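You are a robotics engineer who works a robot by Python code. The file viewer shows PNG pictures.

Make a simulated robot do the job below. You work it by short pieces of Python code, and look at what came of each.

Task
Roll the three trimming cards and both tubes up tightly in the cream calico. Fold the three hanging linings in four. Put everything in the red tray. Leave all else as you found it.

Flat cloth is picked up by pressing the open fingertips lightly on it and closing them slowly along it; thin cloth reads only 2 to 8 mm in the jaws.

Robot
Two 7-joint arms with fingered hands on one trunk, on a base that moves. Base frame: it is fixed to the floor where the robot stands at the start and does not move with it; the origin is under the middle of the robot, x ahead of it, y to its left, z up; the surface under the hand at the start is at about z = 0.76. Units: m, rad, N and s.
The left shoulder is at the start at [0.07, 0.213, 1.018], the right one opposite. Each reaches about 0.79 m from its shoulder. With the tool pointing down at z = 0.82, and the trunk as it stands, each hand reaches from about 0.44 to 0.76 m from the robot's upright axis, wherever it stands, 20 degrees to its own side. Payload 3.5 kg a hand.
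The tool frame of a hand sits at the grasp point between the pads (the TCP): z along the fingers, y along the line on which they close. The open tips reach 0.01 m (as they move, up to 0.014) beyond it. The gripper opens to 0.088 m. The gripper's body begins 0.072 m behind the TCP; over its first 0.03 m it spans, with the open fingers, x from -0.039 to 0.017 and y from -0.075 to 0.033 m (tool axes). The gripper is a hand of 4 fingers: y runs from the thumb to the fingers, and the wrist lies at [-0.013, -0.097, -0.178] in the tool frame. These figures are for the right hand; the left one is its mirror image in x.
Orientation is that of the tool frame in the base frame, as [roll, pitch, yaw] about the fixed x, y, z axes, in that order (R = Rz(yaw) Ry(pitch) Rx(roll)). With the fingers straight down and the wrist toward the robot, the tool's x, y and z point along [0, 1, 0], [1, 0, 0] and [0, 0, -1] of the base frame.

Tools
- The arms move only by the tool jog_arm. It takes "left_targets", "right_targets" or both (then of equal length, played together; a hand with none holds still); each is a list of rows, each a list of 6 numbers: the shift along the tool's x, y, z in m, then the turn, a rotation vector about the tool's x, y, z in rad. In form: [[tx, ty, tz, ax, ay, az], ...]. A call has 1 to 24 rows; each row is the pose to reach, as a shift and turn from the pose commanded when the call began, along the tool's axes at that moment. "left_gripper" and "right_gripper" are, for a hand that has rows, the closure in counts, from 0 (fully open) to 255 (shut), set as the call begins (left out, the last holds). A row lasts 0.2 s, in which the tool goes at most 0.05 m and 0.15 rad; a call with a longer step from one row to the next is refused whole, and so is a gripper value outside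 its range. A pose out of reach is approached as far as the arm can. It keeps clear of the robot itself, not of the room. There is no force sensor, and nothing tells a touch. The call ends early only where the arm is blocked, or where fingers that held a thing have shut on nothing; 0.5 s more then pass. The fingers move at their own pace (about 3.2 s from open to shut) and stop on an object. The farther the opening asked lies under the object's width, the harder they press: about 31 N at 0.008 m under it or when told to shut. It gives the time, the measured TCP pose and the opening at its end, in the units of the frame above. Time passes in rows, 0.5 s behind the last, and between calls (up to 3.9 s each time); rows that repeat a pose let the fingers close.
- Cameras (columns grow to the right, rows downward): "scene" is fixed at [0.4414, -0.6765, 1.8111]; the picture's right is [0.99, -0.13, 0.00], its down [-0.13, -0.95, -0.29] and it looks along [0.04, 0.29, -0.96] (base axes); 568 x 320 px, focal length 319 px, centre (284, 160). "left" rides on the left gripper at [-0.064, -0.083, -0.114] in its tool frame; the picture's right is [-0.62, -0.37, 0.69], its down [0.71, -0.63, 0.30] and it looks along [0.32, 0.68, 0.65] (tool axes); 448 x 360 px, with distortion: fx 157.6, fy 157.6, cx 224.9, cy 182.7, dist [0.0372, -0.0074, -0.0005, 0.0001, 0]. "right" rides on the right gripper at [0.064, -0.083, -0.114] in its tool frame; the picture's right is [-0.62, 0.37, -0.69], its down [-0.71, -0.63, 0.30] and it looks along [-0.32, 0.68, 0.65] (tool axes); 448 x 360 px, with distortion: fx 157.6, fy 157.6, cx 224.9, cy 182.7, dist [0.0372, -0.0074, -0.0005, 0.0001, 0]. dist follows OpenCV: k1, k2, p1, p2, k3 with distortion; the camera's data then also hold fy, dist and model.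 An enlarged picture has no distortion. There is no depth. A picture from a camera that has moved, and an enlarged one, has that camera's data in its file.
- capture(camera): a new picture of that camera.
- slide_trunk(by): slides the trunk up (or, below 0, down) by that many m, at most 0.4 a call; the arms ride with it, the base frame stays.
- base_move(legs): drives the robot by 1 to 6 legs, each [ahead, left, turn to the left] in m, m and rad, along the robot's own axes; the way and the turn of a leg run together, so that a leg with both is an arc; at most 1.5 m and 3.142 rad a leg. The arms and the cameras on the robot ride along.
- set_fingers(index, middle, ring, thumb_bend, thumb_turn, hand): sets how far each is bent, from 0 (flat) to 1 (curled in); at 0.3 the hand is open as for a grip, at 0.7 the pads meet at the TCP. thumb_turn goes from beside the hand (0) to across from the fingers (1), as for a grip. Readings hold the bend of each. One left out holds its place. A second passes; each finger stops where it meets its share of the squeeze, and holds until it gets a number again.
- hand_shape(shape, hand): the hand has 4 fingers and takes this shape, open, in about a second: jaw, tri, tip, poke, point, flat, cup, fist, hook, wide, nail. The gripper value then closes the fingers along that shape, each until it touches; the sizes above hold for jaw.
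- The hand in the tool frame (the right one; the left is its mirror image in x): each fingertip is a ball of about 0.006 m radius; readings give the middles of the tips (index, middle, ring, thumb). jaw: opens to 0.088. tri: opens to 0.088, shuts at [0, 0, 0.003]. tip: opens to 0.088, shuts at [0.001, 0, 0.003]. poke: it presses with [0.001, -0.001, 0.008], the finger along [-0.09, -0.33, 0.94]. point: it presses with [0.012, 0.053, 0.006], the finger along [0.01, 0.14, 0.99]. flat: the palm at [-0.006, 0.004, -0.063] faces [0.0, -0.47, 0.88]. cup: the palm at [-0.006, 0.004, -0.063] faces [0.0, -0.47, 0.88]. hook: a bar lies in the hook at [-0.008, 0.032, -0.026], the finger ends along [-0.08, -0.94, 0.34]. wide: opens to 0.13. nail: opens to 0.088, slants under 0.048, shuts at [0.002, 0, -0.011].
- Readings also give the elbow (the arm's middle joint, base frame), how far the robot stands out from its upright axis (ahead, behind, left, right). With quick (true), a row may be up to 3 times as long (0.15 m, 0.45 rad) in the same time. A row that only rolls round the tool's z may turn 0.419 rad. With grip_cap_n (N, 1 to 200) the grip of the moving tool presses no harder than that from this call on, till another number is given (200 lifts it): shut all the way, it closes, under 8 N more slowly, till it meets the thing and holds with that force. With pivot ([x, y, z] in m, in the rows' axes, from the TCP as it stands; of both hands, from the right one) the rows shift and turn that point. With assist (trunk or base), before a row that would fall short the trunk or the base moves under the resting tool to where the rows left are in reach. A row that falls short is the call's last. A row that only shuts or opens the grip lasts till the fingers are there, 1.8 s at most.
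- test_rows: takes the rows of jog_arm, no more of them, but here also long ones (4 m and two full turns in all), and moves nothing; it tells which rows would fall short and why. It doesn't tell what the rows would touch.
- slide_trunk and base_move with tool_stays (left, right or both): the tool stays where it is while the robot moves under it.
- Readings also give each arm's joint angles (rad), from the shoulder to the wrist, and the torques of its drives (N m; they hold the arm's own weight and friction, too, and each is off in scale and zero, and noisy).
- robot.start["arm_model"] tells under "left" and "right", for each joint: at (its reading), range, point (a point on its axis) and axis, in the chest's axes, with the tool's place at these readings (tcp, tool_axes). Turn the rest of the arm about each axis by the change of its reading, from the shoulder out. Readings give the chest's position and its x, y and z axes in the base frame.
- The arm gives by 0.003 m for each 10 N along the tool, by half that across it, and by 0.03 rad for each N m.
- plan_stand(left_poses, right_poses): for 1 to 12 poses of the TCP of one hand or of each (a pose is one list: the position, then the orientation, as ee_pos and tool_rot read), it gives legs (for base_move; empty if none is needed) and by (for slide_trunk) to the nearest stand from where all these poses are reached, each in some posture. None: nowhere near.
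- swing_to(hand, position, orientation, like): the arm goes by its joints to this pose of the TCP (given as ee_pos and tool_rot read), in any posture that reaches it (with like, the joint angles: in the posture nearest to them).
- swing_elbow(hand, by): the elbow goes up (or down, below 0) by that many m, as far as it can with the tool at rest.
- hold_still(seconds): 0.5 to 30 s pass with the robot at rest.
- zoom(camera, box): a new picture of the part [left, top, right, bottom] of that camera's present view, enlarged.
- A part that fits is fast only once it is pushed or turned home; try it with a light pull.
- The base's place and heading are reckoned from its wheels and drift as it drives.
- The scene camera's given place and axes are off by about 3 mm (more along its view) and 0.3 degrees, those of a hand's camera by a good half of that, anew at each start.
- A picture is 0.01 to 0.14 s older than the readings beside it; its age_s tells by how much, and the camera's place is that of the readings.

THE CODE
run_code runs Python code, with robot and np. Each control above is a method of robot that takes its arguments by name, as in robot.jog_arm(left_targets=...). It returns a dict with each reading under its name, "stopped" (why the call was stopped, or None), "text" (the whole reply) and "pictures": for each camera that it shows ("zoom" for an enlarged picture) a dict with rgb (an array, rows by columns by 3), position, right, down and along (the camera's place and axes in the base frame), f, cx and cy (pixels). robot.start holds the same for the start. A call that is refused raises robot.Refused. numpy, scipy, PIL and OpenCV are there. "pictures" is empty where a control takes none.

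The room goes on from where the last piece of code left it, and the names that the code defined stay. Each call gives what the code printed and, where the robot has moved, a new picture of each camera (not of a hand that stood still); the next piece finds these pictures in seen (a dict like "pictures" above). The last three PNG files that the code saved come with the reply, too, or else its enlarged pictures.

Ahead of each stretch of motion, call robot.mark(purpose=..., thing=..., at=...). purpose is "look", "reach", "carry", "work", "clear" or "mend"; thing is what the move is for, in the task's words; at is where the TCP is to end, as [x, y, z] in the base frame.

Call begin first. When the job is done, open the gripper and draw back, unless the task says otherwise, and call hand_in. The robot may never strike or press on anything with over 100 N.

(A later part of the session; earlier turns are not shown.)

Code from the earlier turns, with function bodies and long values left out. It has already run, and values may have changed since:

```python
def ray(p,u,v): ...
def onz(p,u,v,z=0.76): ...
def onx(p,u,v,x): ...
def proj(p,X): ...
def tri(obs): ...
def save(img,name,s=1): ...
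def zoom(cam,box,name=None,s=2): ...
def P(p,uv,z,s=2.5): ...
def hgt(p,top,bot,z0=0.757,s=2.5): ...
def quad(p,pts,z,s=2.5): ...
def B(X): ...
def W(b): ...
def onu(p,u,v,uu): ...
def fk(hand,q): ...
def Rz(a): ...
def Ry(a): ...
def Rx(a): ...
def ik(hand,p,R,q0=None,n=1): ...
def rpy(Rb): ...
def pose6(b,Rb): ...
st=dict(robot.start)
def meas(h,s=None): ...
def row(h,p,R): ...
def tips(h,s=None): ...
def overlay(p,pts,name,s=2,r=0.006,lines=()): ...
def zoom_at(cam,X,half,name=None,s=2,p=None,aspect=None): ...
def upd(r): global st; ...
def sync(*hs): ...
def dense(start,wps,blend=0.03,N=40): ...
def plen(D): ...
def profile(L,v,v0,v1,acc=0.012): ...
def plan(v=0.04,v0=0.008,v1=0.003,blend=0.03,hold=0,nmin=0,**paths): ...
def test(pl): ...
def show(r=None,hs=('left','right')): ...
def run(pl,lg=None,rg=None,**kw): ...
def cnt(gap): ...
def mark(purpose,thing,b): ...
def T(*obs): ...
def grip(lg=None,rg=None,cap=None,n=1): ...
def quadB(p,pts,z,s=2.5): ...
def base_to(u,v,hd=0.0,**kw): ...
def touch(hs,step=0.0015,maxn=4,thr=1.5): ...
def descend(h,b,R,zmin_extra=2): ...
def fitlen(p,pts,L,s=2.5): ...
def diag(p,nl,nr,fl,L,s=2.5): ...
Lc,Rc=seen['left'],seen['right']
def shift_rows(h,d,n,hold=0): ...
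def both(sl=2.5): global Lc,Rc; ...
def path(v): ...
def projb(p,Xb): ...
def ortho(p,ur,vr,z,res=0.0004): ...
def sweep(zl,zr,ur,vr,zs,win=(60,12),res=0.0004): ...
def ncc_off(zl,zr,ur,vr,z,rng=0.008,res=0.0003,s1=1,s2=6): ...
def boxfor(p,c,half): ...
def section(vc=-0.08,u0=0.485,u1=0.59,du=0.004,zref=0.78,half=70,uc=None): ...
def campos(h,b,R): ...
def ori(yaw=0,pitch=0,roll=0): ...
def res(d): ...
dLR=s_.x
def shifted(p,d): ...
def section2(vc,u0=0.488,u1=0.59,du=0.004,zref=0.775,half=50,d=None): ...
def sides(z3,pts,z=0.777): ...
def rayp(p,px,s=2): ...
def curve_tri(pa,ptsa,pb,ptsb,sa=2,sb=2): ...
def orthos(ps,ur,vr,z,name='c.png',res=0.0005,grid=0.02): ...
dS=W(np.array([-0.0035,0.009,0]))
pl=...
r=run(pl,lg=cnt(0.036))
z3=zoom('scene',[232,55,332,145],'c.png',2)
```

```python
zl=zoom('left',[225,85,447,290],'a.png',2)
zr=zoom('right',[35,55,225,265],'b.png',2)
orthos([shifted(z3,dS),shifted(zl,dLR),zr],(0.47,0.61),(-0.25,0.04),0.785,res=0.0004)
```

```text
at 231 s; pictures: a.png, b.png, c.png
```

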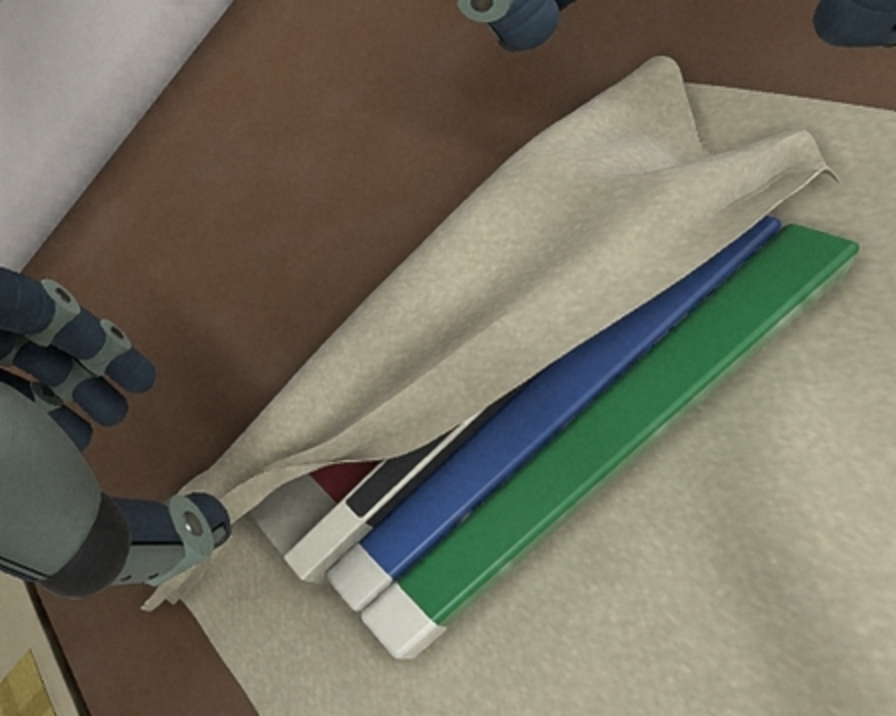

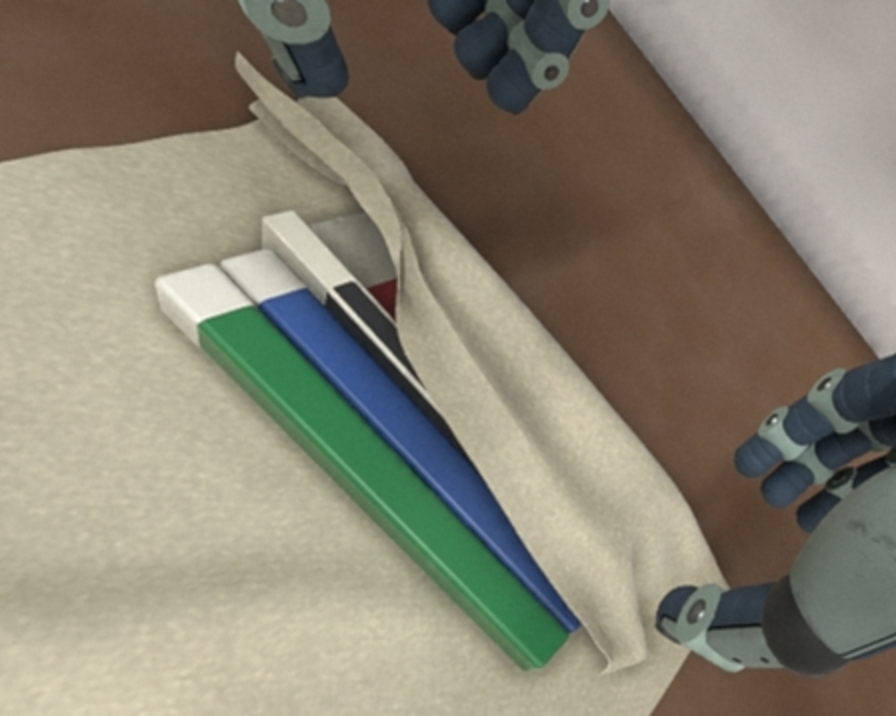

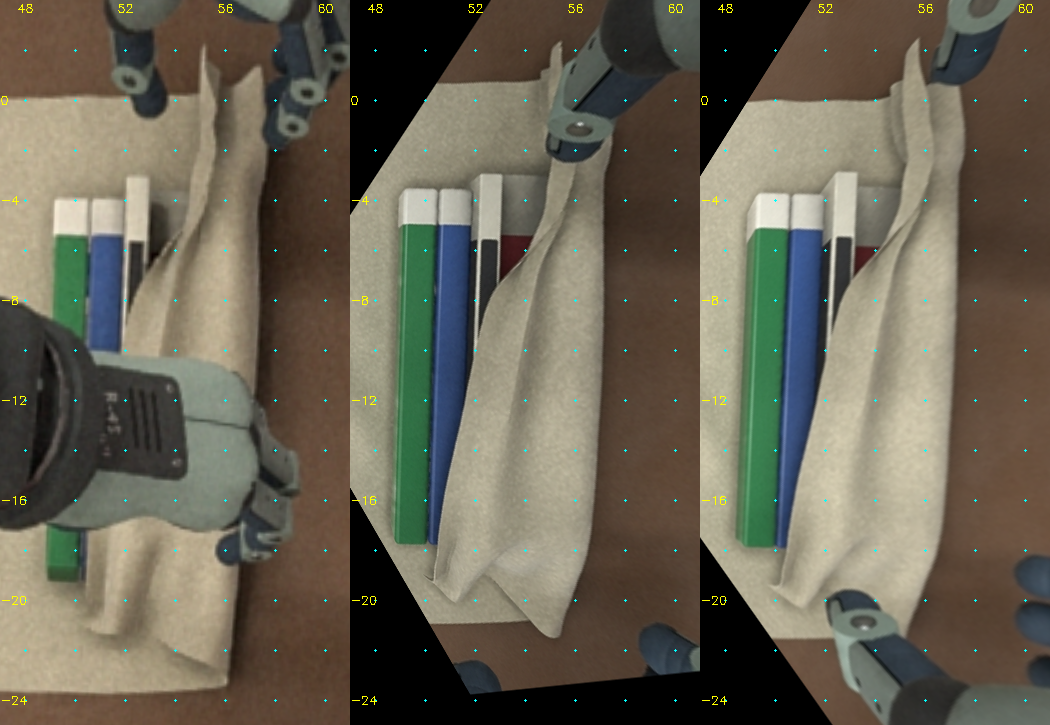

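```python
mark('mend','cream calico',(0.517,-0.191,0.781))
pl=plan(v=0.02,left=[((0.553,-0.02,0.81),ori(-4,0,-2),0.012),((0.553,-0.018,0.784),ori(-3,0,0))],right=[((0.518,-0.191,0.81),ori(0,0,0),0.012),((0.517,-0.191,0.781),ori(-4,0,-2))])
r=test(pl); print(r['text'][:60]); r=run(pl,lg=cnt(0.028),rg=cnt(0.03))
r=grip(lg=255,rg=255,cap=7,n=2)
pl=plan(v=0.012,v0=0.003,left=[((0.558,-0.018,0.80),ori(-3,0,0),0.01),((0.58,-0.02,0.812),ori(-2,0,0))],right=[((0.522,-0.193,0.805),ori(-3,0,-1),0.012),((0.56,-0.203,0.818),ori(0,0,0))])
r=run(pl)
both(); z3=zoom('scene',[232,55,332,145],'c.png',2)
```

```text
5 rows: every row is in reach
every row is in reach
left fingertips at the last pose, as n
left B [ 0.5531 -0.0187  0.784 ] err mm [ 0.1 -0.7  0. ] rot [-0.1  0.1 -0.3] gap 0.0282 q [ 1.7   0.26  0.78  1.57  0.6   0.49 -0.36]
right B [ 0.5168 -0.1913  0.7812] err mm [-0.2 -0.3  0.2] rot [0.2 0.2 0.2] gap 0.0303 q [ 1.69  0.16  0.82  1.66  0.85  0.59 -0.03]
t 232.6 chest [-0.0108, -0.1132, 1.1647] stopped None
left B [ 0.5531 -0.0187  0.7842] err mm [ 0.1 -0.7  0.2] rot [-0.1  0.1 -0.2] gap 0.0 q [ 1.7   0.26  0.78  1.57  0.6   0.49 -0.36]
right B [ 0.5168 -0.1913  0.7812] err mm [-0.2 -0.3  0.2] rot [0.2 0.2 0.2] gap 0.0 q [ 1.69  0.16  0.82  1.66  0.85  0.59 -0.03]
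t 235.0 chest [-0.0108, -0.1132, 1.1647] stopped None
  tips [[-0.0061, 0.0024, 0.0033], [0.009, 0.0001, 0.0034], [0.0235, -0.0016, 0.0012], [0.0007, -0.0084, 0.0043]] [0.69, 0.71, 0.72, 0.7, 1.0]
  tips [[0.0066, 0.0021, 0.0043], [-0.0091, 0.0013, 0.0031], [-0.0238, -0.0011, -0.0008], [-0.0021, -0.0037, 0.0036]] [0.7, 0.71, 0.72, 0.7, 1.0]
left B [ 0.5799 -0.0214  0.812 ] err mm [-0.1 -1.4  0. ] rot [-0.1 -0.3 -0.3] gap 0.0 q [ 1.75  0.23  0.8   1.5   0.63  0.4  -0.35]
right B [ 0.5599 -0.2034  0.8189] err mm [-0.1 -0.4  0.9] rot [ 0.1  0.1 -0. ] gap 0.0 q [ 1.78  0.24  0.8   1.6   0.71  0.44 -0.23]
t 236.9 chest [-0.0106, -0.1136, 1.1647] stopped None
at 238 s; pictures: scene, right, left, a.png, b.png, c.png
```

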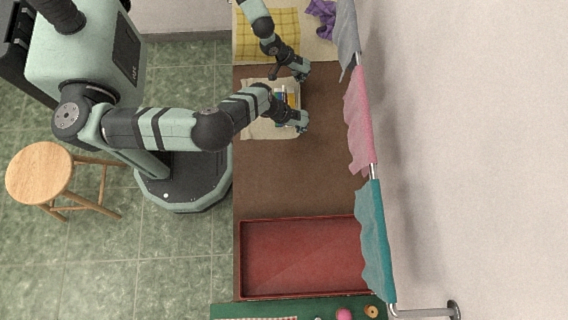

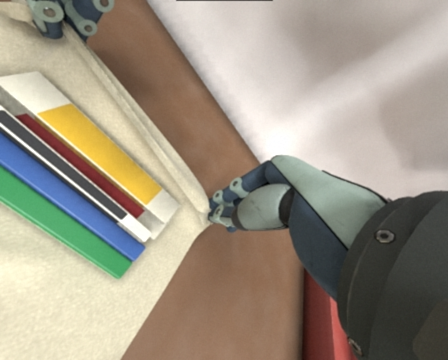

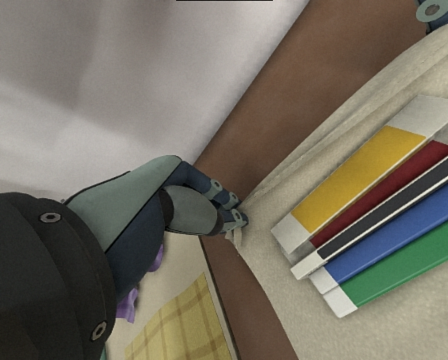

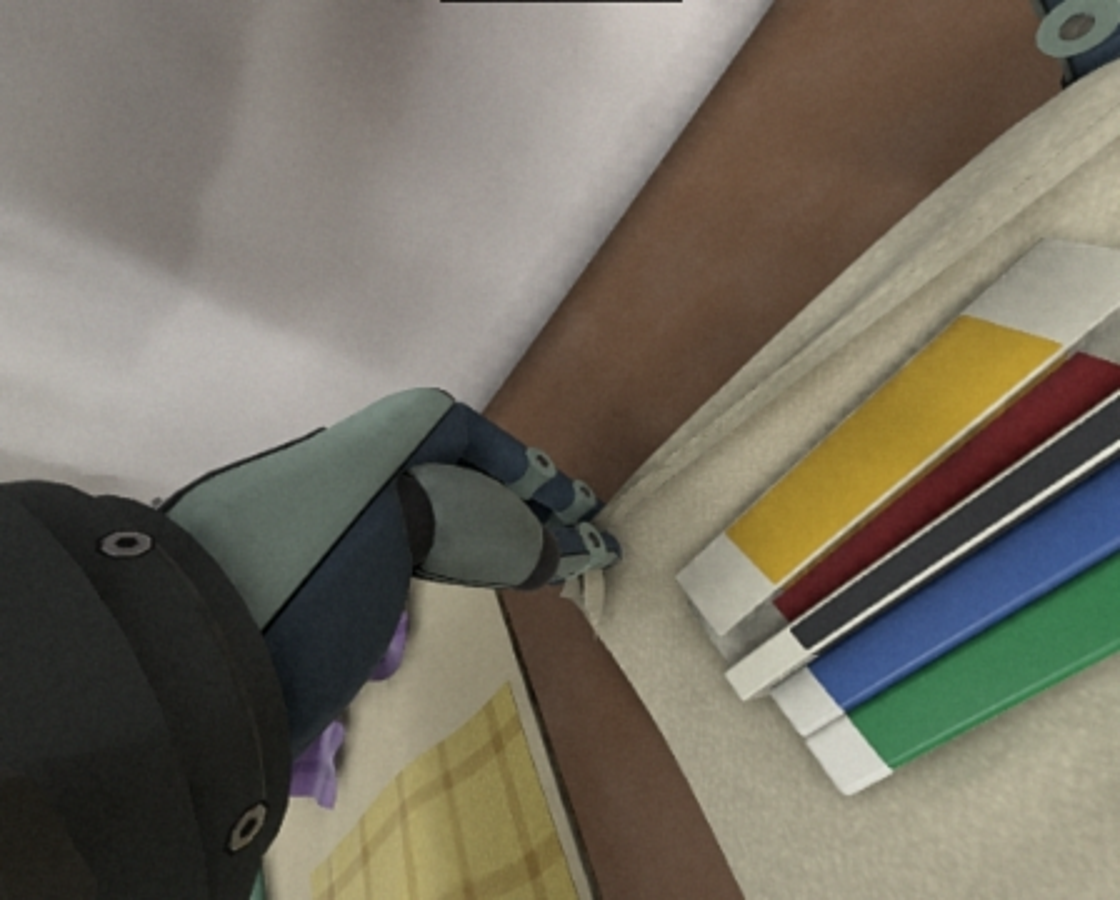

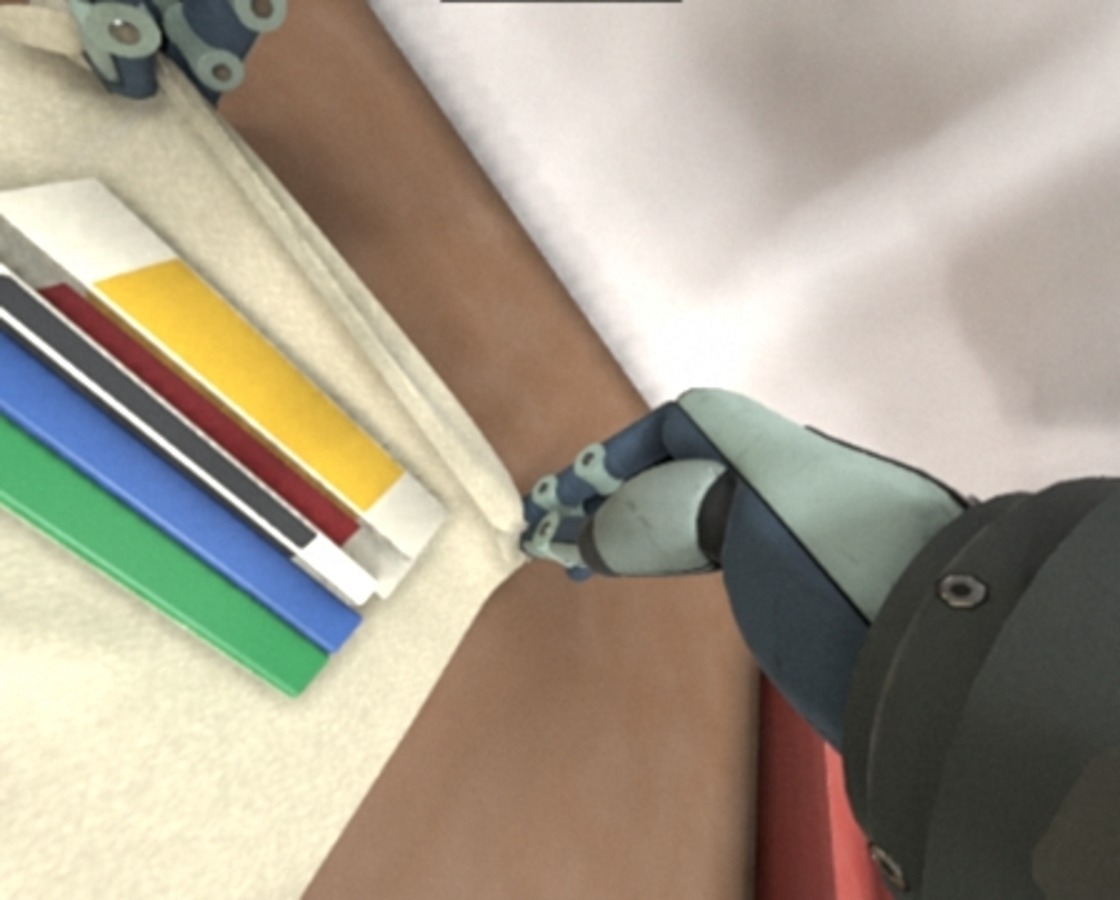

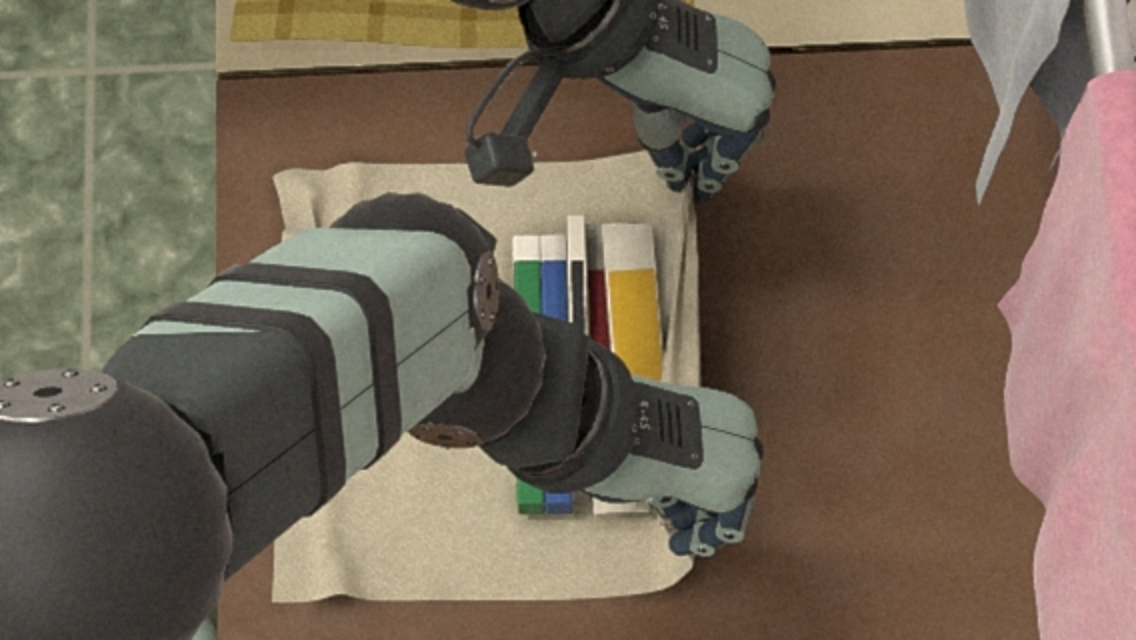

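```python
pl=plan(v=0.014,v0=0.005,left=[((0.605,-0.021,0.802),ori(-2,0,0),0.015),((0.627,-0.02,0.777),ori(0,0,0))],right=[((0.60,-0.207,0.807),ori(0,0,0),0.015),((0.63,-0.208,0.777),ori(0,0,0))])
r=test(pl); print(r['text'][:60]); r=run(pl)
both(); z3=zoom('scene',[232,55,332,145],'c.png',2)
```

```text
7 rows: every row is in reach
every row is in reach
left fingertips at the last pose, as n
left B [ 0.6273 -0.0215  0.7771] err mm [ 0.3 -1.5  0.1] rot [ 0.   0.2 -0.1] gap 0.0 q [ 1.61  0.12  0.77  1.14  0.56  0.26 -0.43]
right B [ 0.6309 -0.208   0.7773] err mm [0.9 0.  0.3] rot [-0.1  0.2 -0.2] gap 0.0 q [ 1.61  0.12  0.74  1.13  0.56  0.24 -0.4 ]
t 240.9 chest [-0.0102, -0.1137, 1.1647] stopped None
at 241 s; pictures: scene, right, left, a.png, b.png, c.png
```

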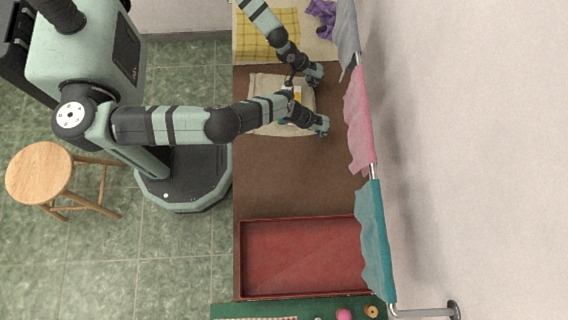

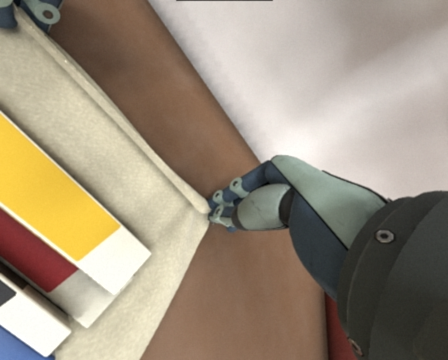

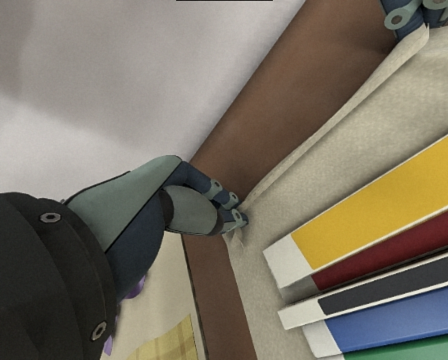

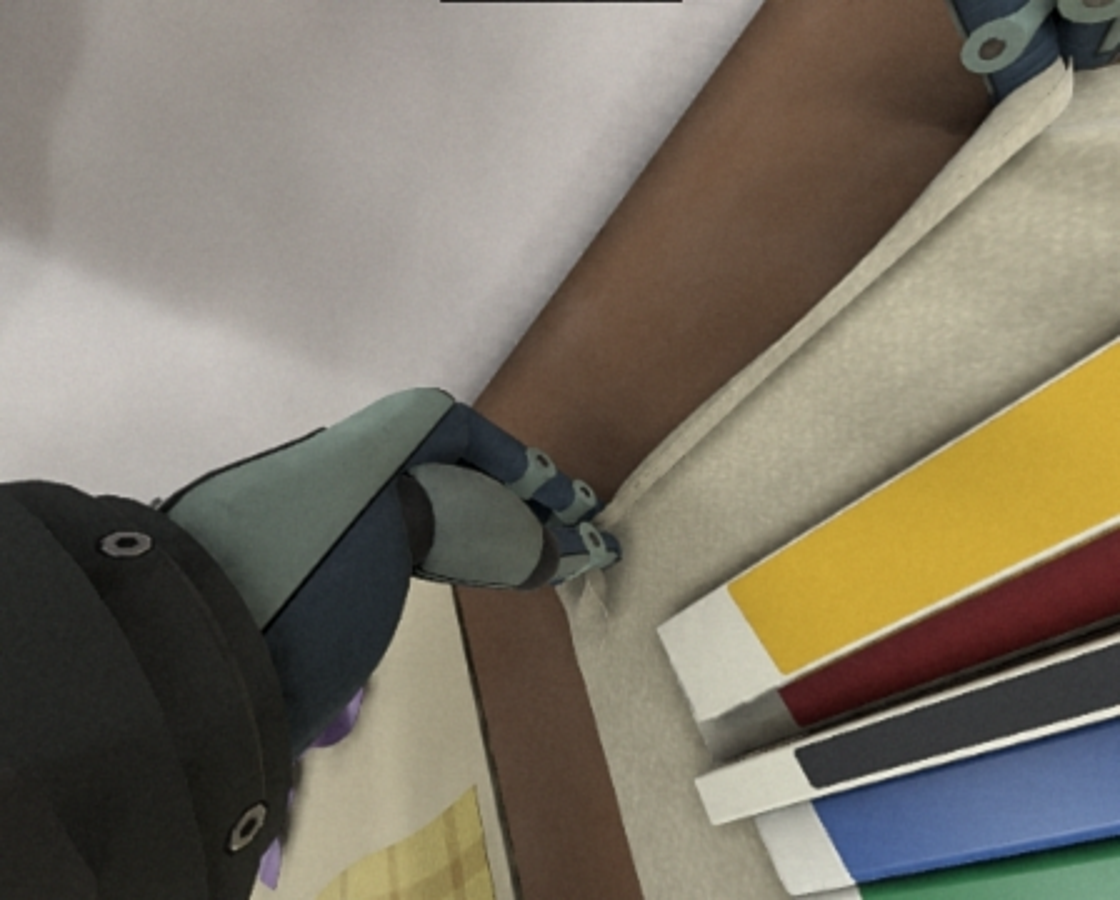

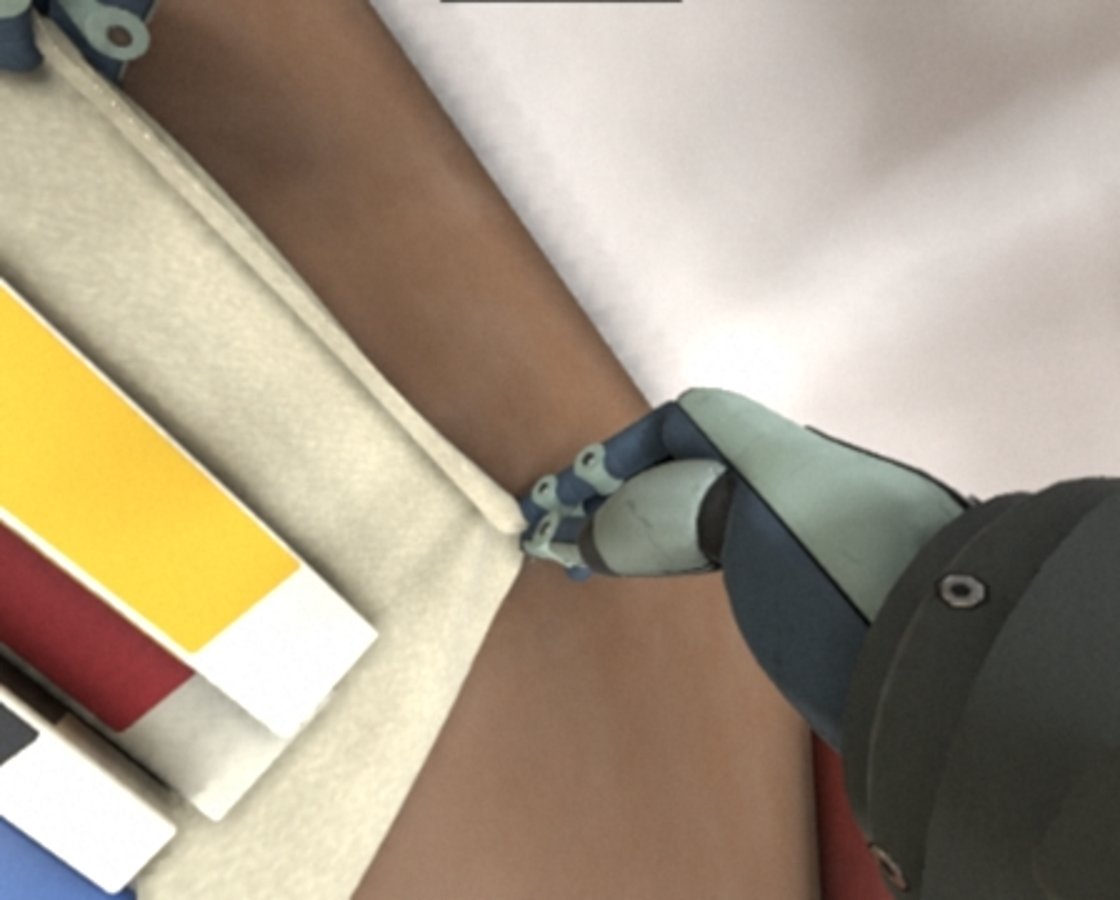

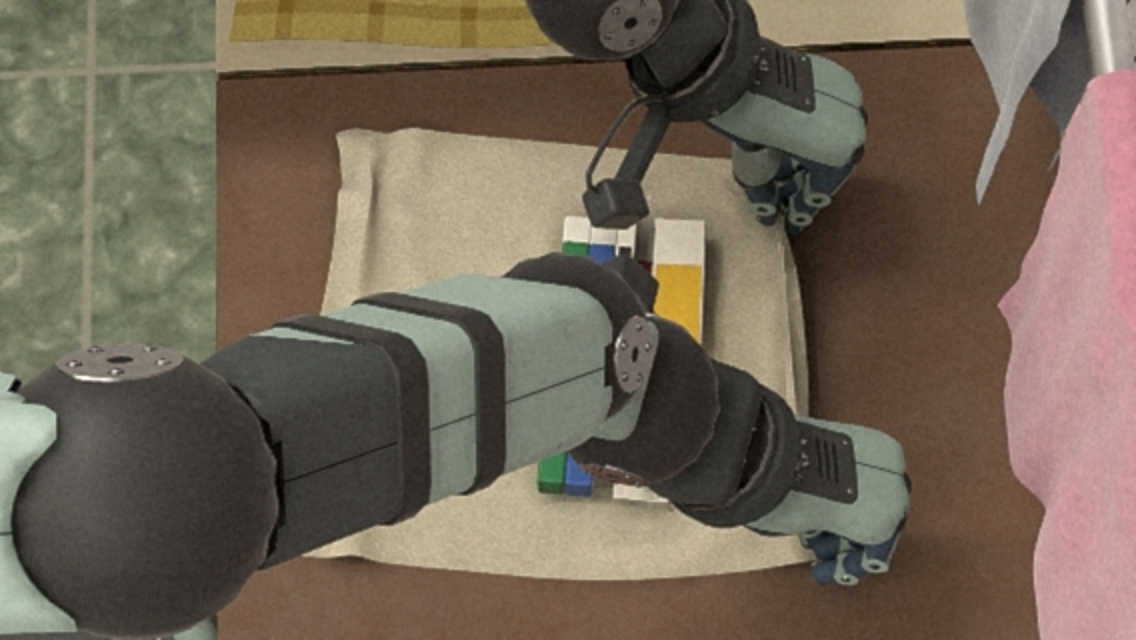

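```python
for z in (0.772,0.778):
    print('Y R-end',[B(P(Rc,p,z)).round(4).tolist() for p in [(378,633),(285,740)]],' L-end',[B(P(Lc,p,z)).round(4).tolist() for p in [(657,628),(700,722)]])
print('R R-end',[B(P(Rc,p,0.769)).round(4).tolist() for p in [(217,821)]],'K',[B(P(Rc,p,0.782)).round(4).tolist() for p in [(177,830),(112,893)]],[B(P(Lc,p,0.782)).round(4).tolist() for p in [(695,780),(715,825)]])
mark('reach','yellow trimming card',(0.565,-0.102,0.825))
pl=plan(v=0.025,v0=0.001,v1=0.006,left=[((0.628,-0.02,0.781),ori(0,0,0),0.002),((0.626,-0.012,0.815),ori(-3,0,-3),0.02),((0.57,0.06,0.86),ori(-25,0,-10))],
  right=[((0.631,-0.208,0.781),ori(0,0,0),0.002),((0.625,-0.20,0.815),ori(0,0,0),0.02),((0.565,-0.102,0.825),ori(-6,0,0))])
r=test(pl); print(r['text'][:60]); r=run(pl,lg=cnt(0.04),rg=cnt(0.036))
both(); z3=zoom('scene',[232,55,332,145],'c.png',2)
```

```text
Y R-end [[0.5723, -0.1805, 0.772], [0.5461, -0.1779, 0.772]]  L-end [[0.5848, -0.0232, 0.772], [0.5592, -0.0201, 0.772]]
Y R-end [[0.5711, -0.1785, 0.778], [0.5462, -0.1761, 0.778]]  L-end [[0.5827, -0.0263, 0.778], [0.5584, -0.0233, 0.778]]
R R-end [[0.5316, -0.1777, 0.769]] K [[0.5306, -0.1694, 0.782], [0.5225, -0.1677, 0.782]] [[0.5494, -0.0165, 0.782], [0.5412, -0.0158, 0.782]]
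9 rows: every row is in reach
every row is in reach
left fingertips at the last pose, as n
left B [0.5701 0.0598 0.8595] err mm [ 0.1 -0.2 -0.5] rot [ 0.1 -0.3  0.1] gap 0.0372 q [ 1.9   0.63  0.66  1.59  0.21 -0.03 -0.93]
right B [ 0.5657 -0.1013  0.8254] err mm [0.7 0.7 0.4] rot [ 0.   0.1 -0. ] gap 0.0343 q [ 1.7  -0.09  0.94  1.3   0.95  0.36 -0.03]
t 243.4 chest [-0.0106, -0.1123, 1.1656] stopped None
at 243 s; pictures: scene, right, left, a.png, b.png, c.png
```

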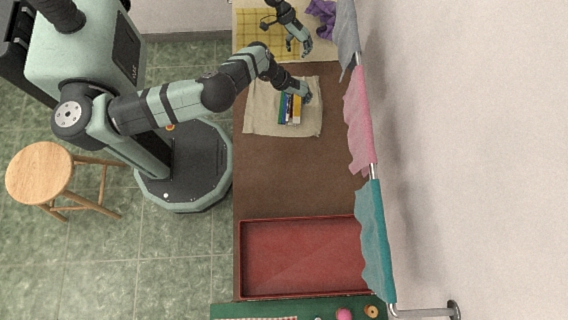

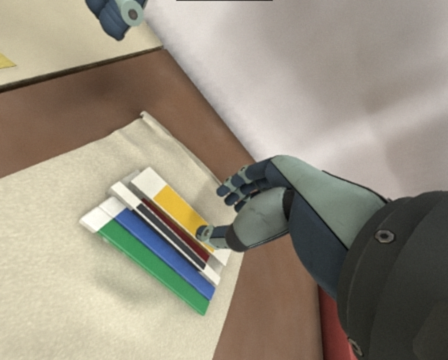

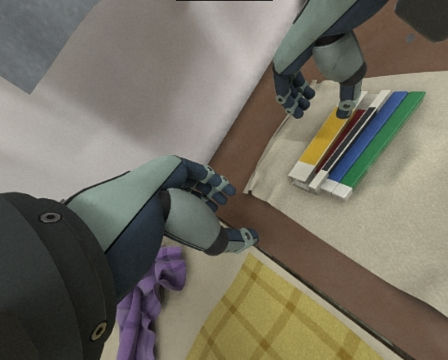

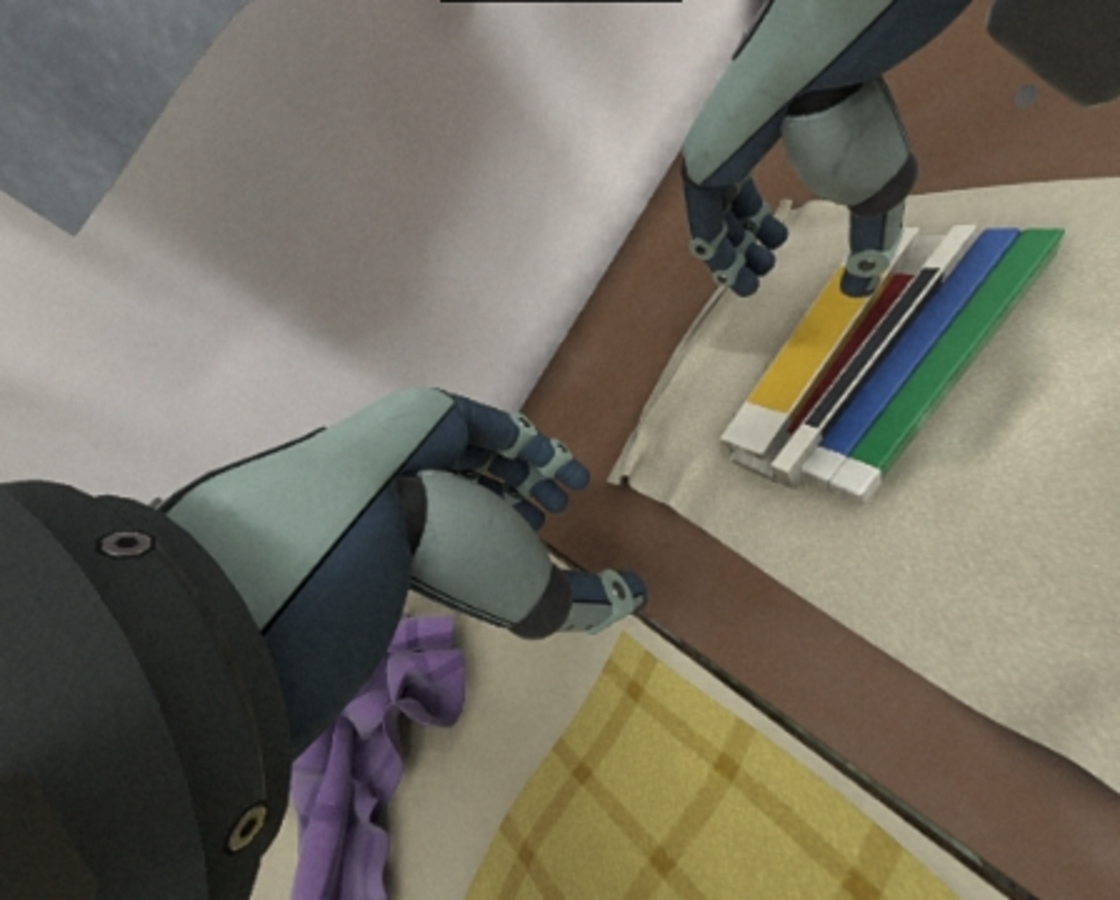

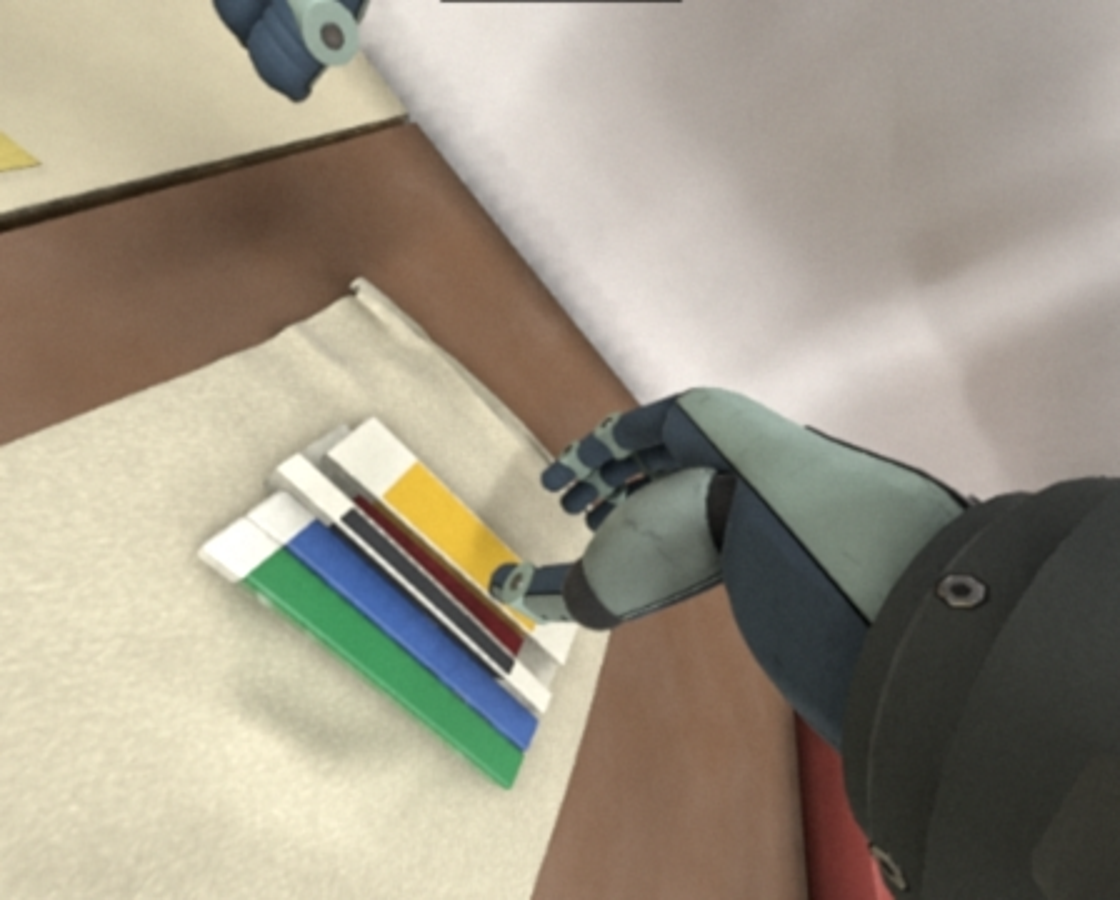

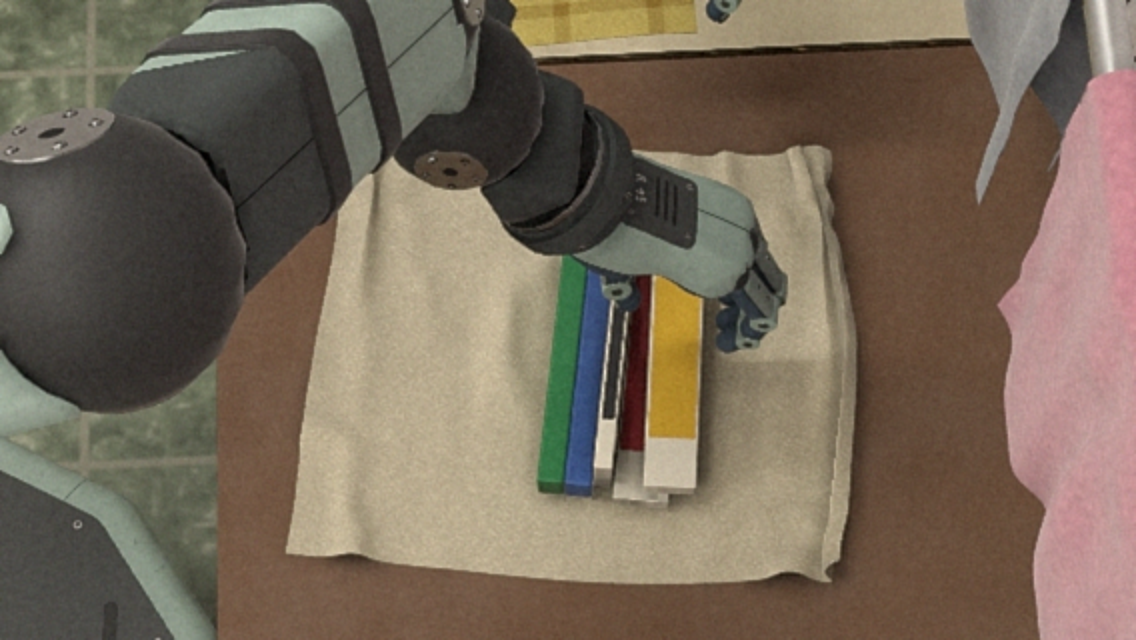

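```python
zr=zoom('right',[70,155,245,320],'b.png',2)
zl=zoom('left',[280,80,435,210],'a.png',2)
orthos([shifted(z3,dS),shifted(zl,dLR),zr],(0.485,0.60),(-0.195,-0.005),0.777,res=0.00025,grid=0.01)
```

```text
at 243 s; pictures: b.png, a.png, c.png
```

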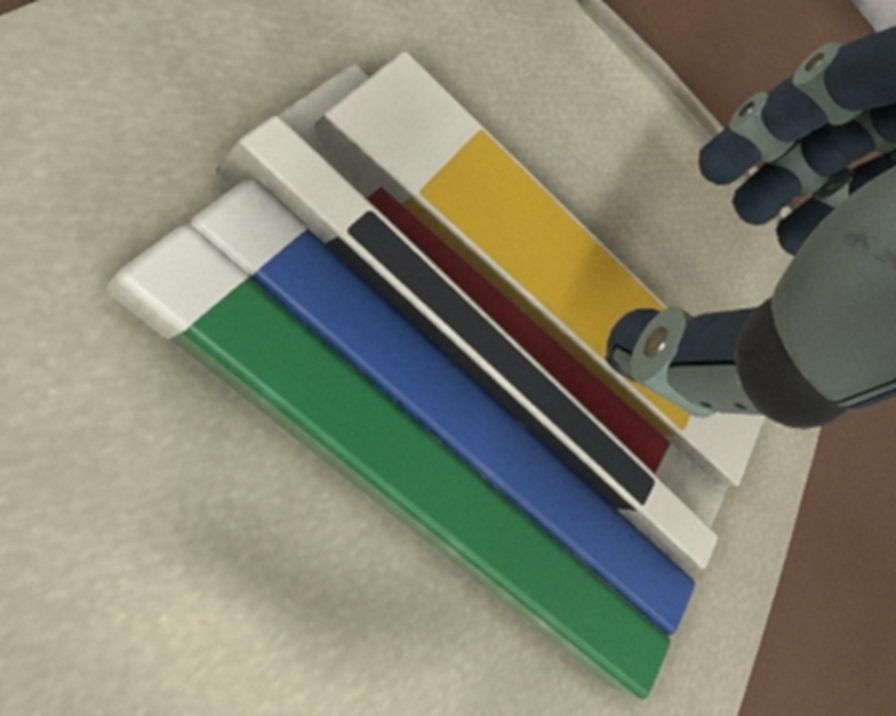

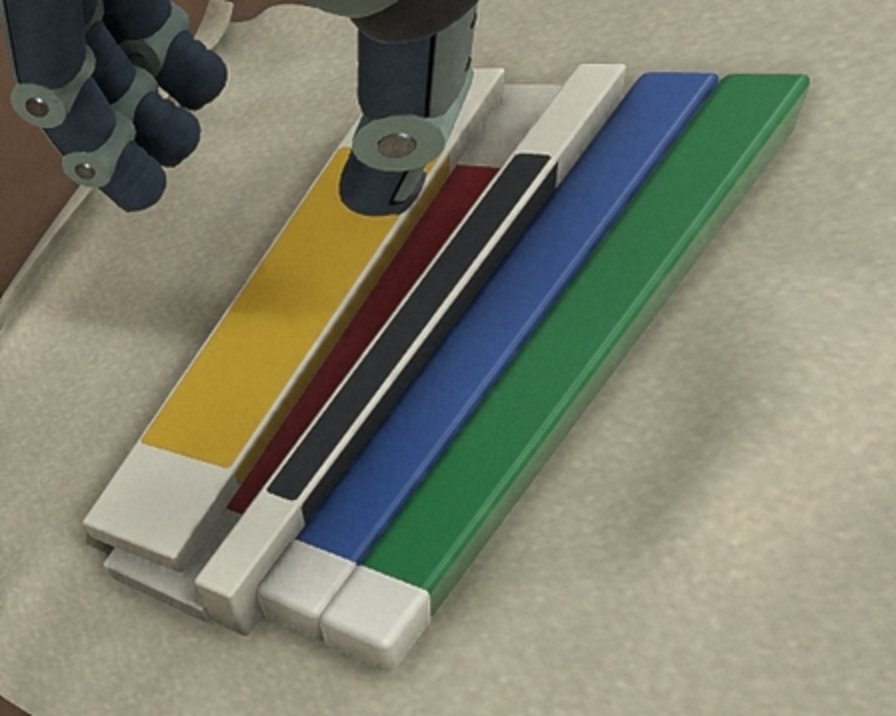

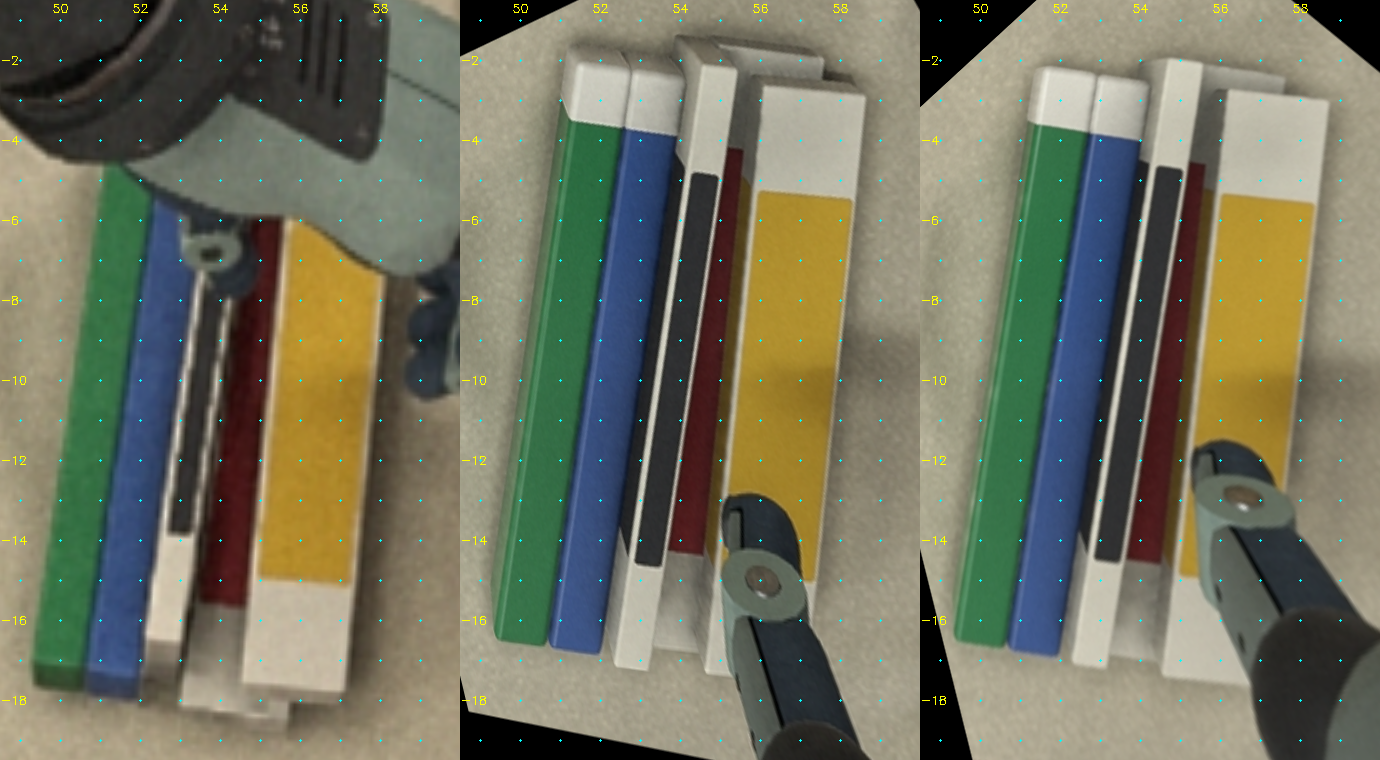

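```python
mark('reach','black trimming card',(0.536,-0.093,0.785))
pl=plan(v=0.014,v0=0.004,right=[((0.537,-0.093,0.805),ori(-7.5,0,0),0.01),((0.536,-0.093,0.785),ori(-7.5,0,0))])
r=run(pl,rg=cnt(0.017))
zl=zoom('left',[280,80,435,210],'a.png',2); zr=zoom('right',[130,150,270,270],'b.png',2)
```

```text
right B [ 0.5363 -0.0925  0.7852] err mm [0.3 0.5 0.2] rot [-0.1 -0.2 -0.2] gap 0.018 q [ 1.61 -0.14  0.91  1.31  0.98  0.45  0.08]
t 244.9 chest [-0.0108, -0.1121, 1.1656] stopped None
at 245 s; pictures: scene, right, a.png, b.png
```

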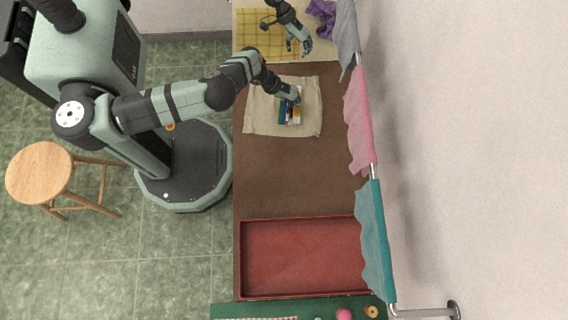

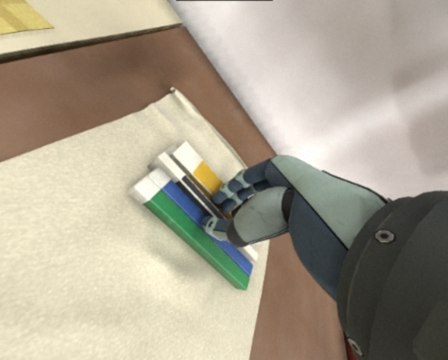

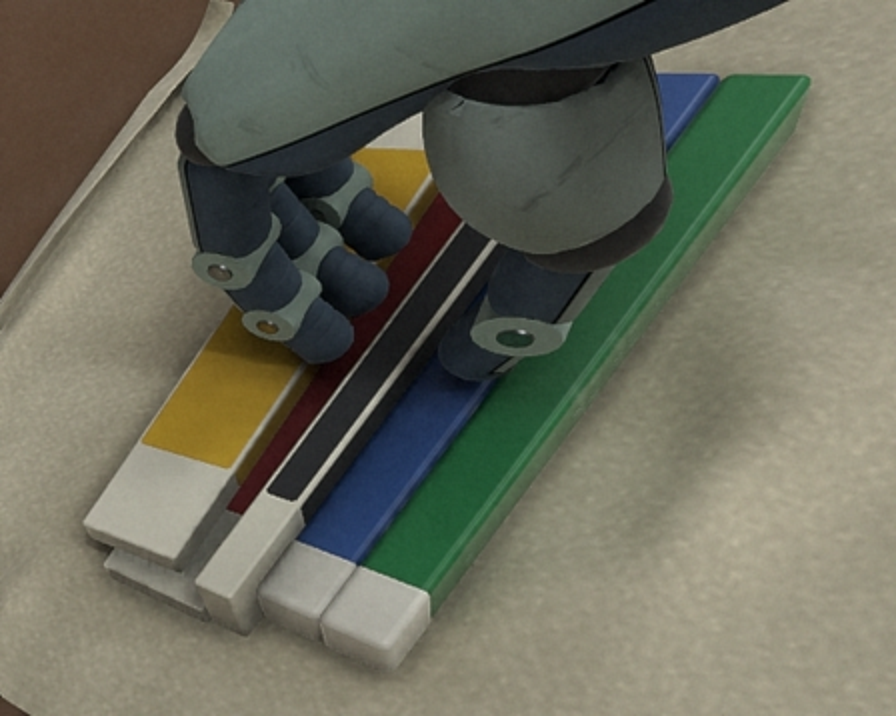

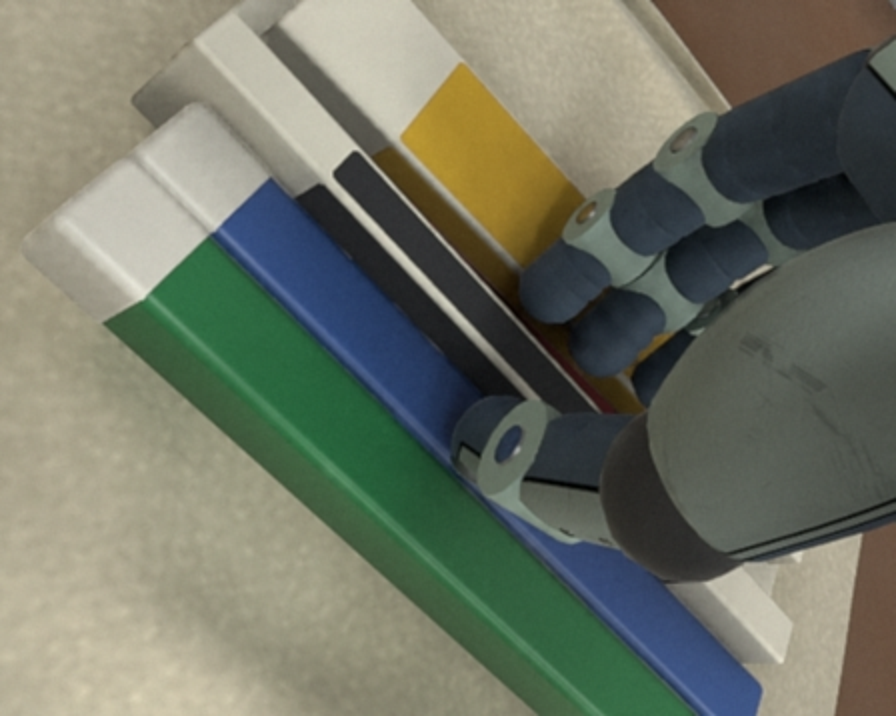

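```python
mark('carry','black trimming card',(0.592,-0.10,0.812))
pl=plan(v=0.001,v0=0.001,v1=0.001,hold=5,right=[((0.536,-0.093,0.784),ori(-7.5,0,0))])
r=run(pl,rg=cnt(0.0),grip_cap_n=5)
print(st['right_fingertips'])
pl=plan(v=0.008,v0=0.003,right=[((0.536,-0.093,0.812),ori(-7.5,0,0))])
r=run(pl)
zl=zoom('left',[280,70,435,210],'a.png',2); zr=zoom('right',[110,130,280,300],'b.png',2)
```

```text
right B [ 0.5366 -0.0926  0.7856] err mm [0.6 0.4 1.6] rot [-0.2 -0.2 -0.1] gap 0.0051 q [ 1.61 -0.14  0.91  1.31  0.98  0.45  0.08]
t 247.3 chest [-0.0109, -0.1121, 1.1656] stopped None
[[0.0049, 0.0072, 0.0029], [-0.0092, 0.0069, 0.004], [-0.0229, 0.0036, 0.0002], [-0.0006, -0.0094, 0.0026]]
!! time_s: 248.6
left_ee_pos: [0.5733, 0.0109, 0.8595]
left_tool_rot: [3.138, 0.171, 1.052]
left_finger_gap: 0.0372
left_shape: jaw
left_bend: [0.51, 0.51, 0.52, 0.53, 1.0]
left_fingertips: [[-0.0054, 0.026, 0.0049], [0.0101, 0.0261, 0.004], [0.0233, 0.026, -0.0005], [0.001, -0.0269, 0.0025]]
left_joint angles: [1.901, 0.628, 0.658, 1.588, 0.211, -0.033, -0.927]
left_joint torques: [13.83, -1.33, 4.34, -2.76, -0.89, 0.17, 0.02]
left_elbow: [0.3268, 0.232, 1.2251]
right_ee_pos: [0.5262, -0.1381, 0.8127]
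right_tool_rot: [3.138, 0.002, 1.352]
right_finger_gap: 0.0
right_shape: jaw
right_bend: [0.7, 0.71, 0.71, 0.7, 1.0]
right_fingertips: [[0.0049, 0.0032, 0.0042], [-0.0093, 0.0012, 0.0035], [-0.023, 0.0021, 0.001], [0.0011, -0.0049, 0.0025]]
right_joint angles: [1.679, -0.12, 0.946, 1.374, 1.023, 0.428, 0.103]
right_joint torques: [16.01, 0.84, 4.15, -1.95, 0.08, 0.33, 0.02]
right_elbow: [0.33
right B [ 0.5361 -0.0926  0.8127] err mm [0. 0. 0.] rot [0. 0. 0.] gap 0.0 q [ 1.68 -0.12  0.95  1.37  1.02  0.43  0.1 ]
t 248.6 chest [-0.0107, -0.1122, 1.1656] stopped stopped in row 4 (right hand): the held thing left the tool; the commanded pose is now the measured one
at 249 s; pictures: scene, right, a.png, b.png
```

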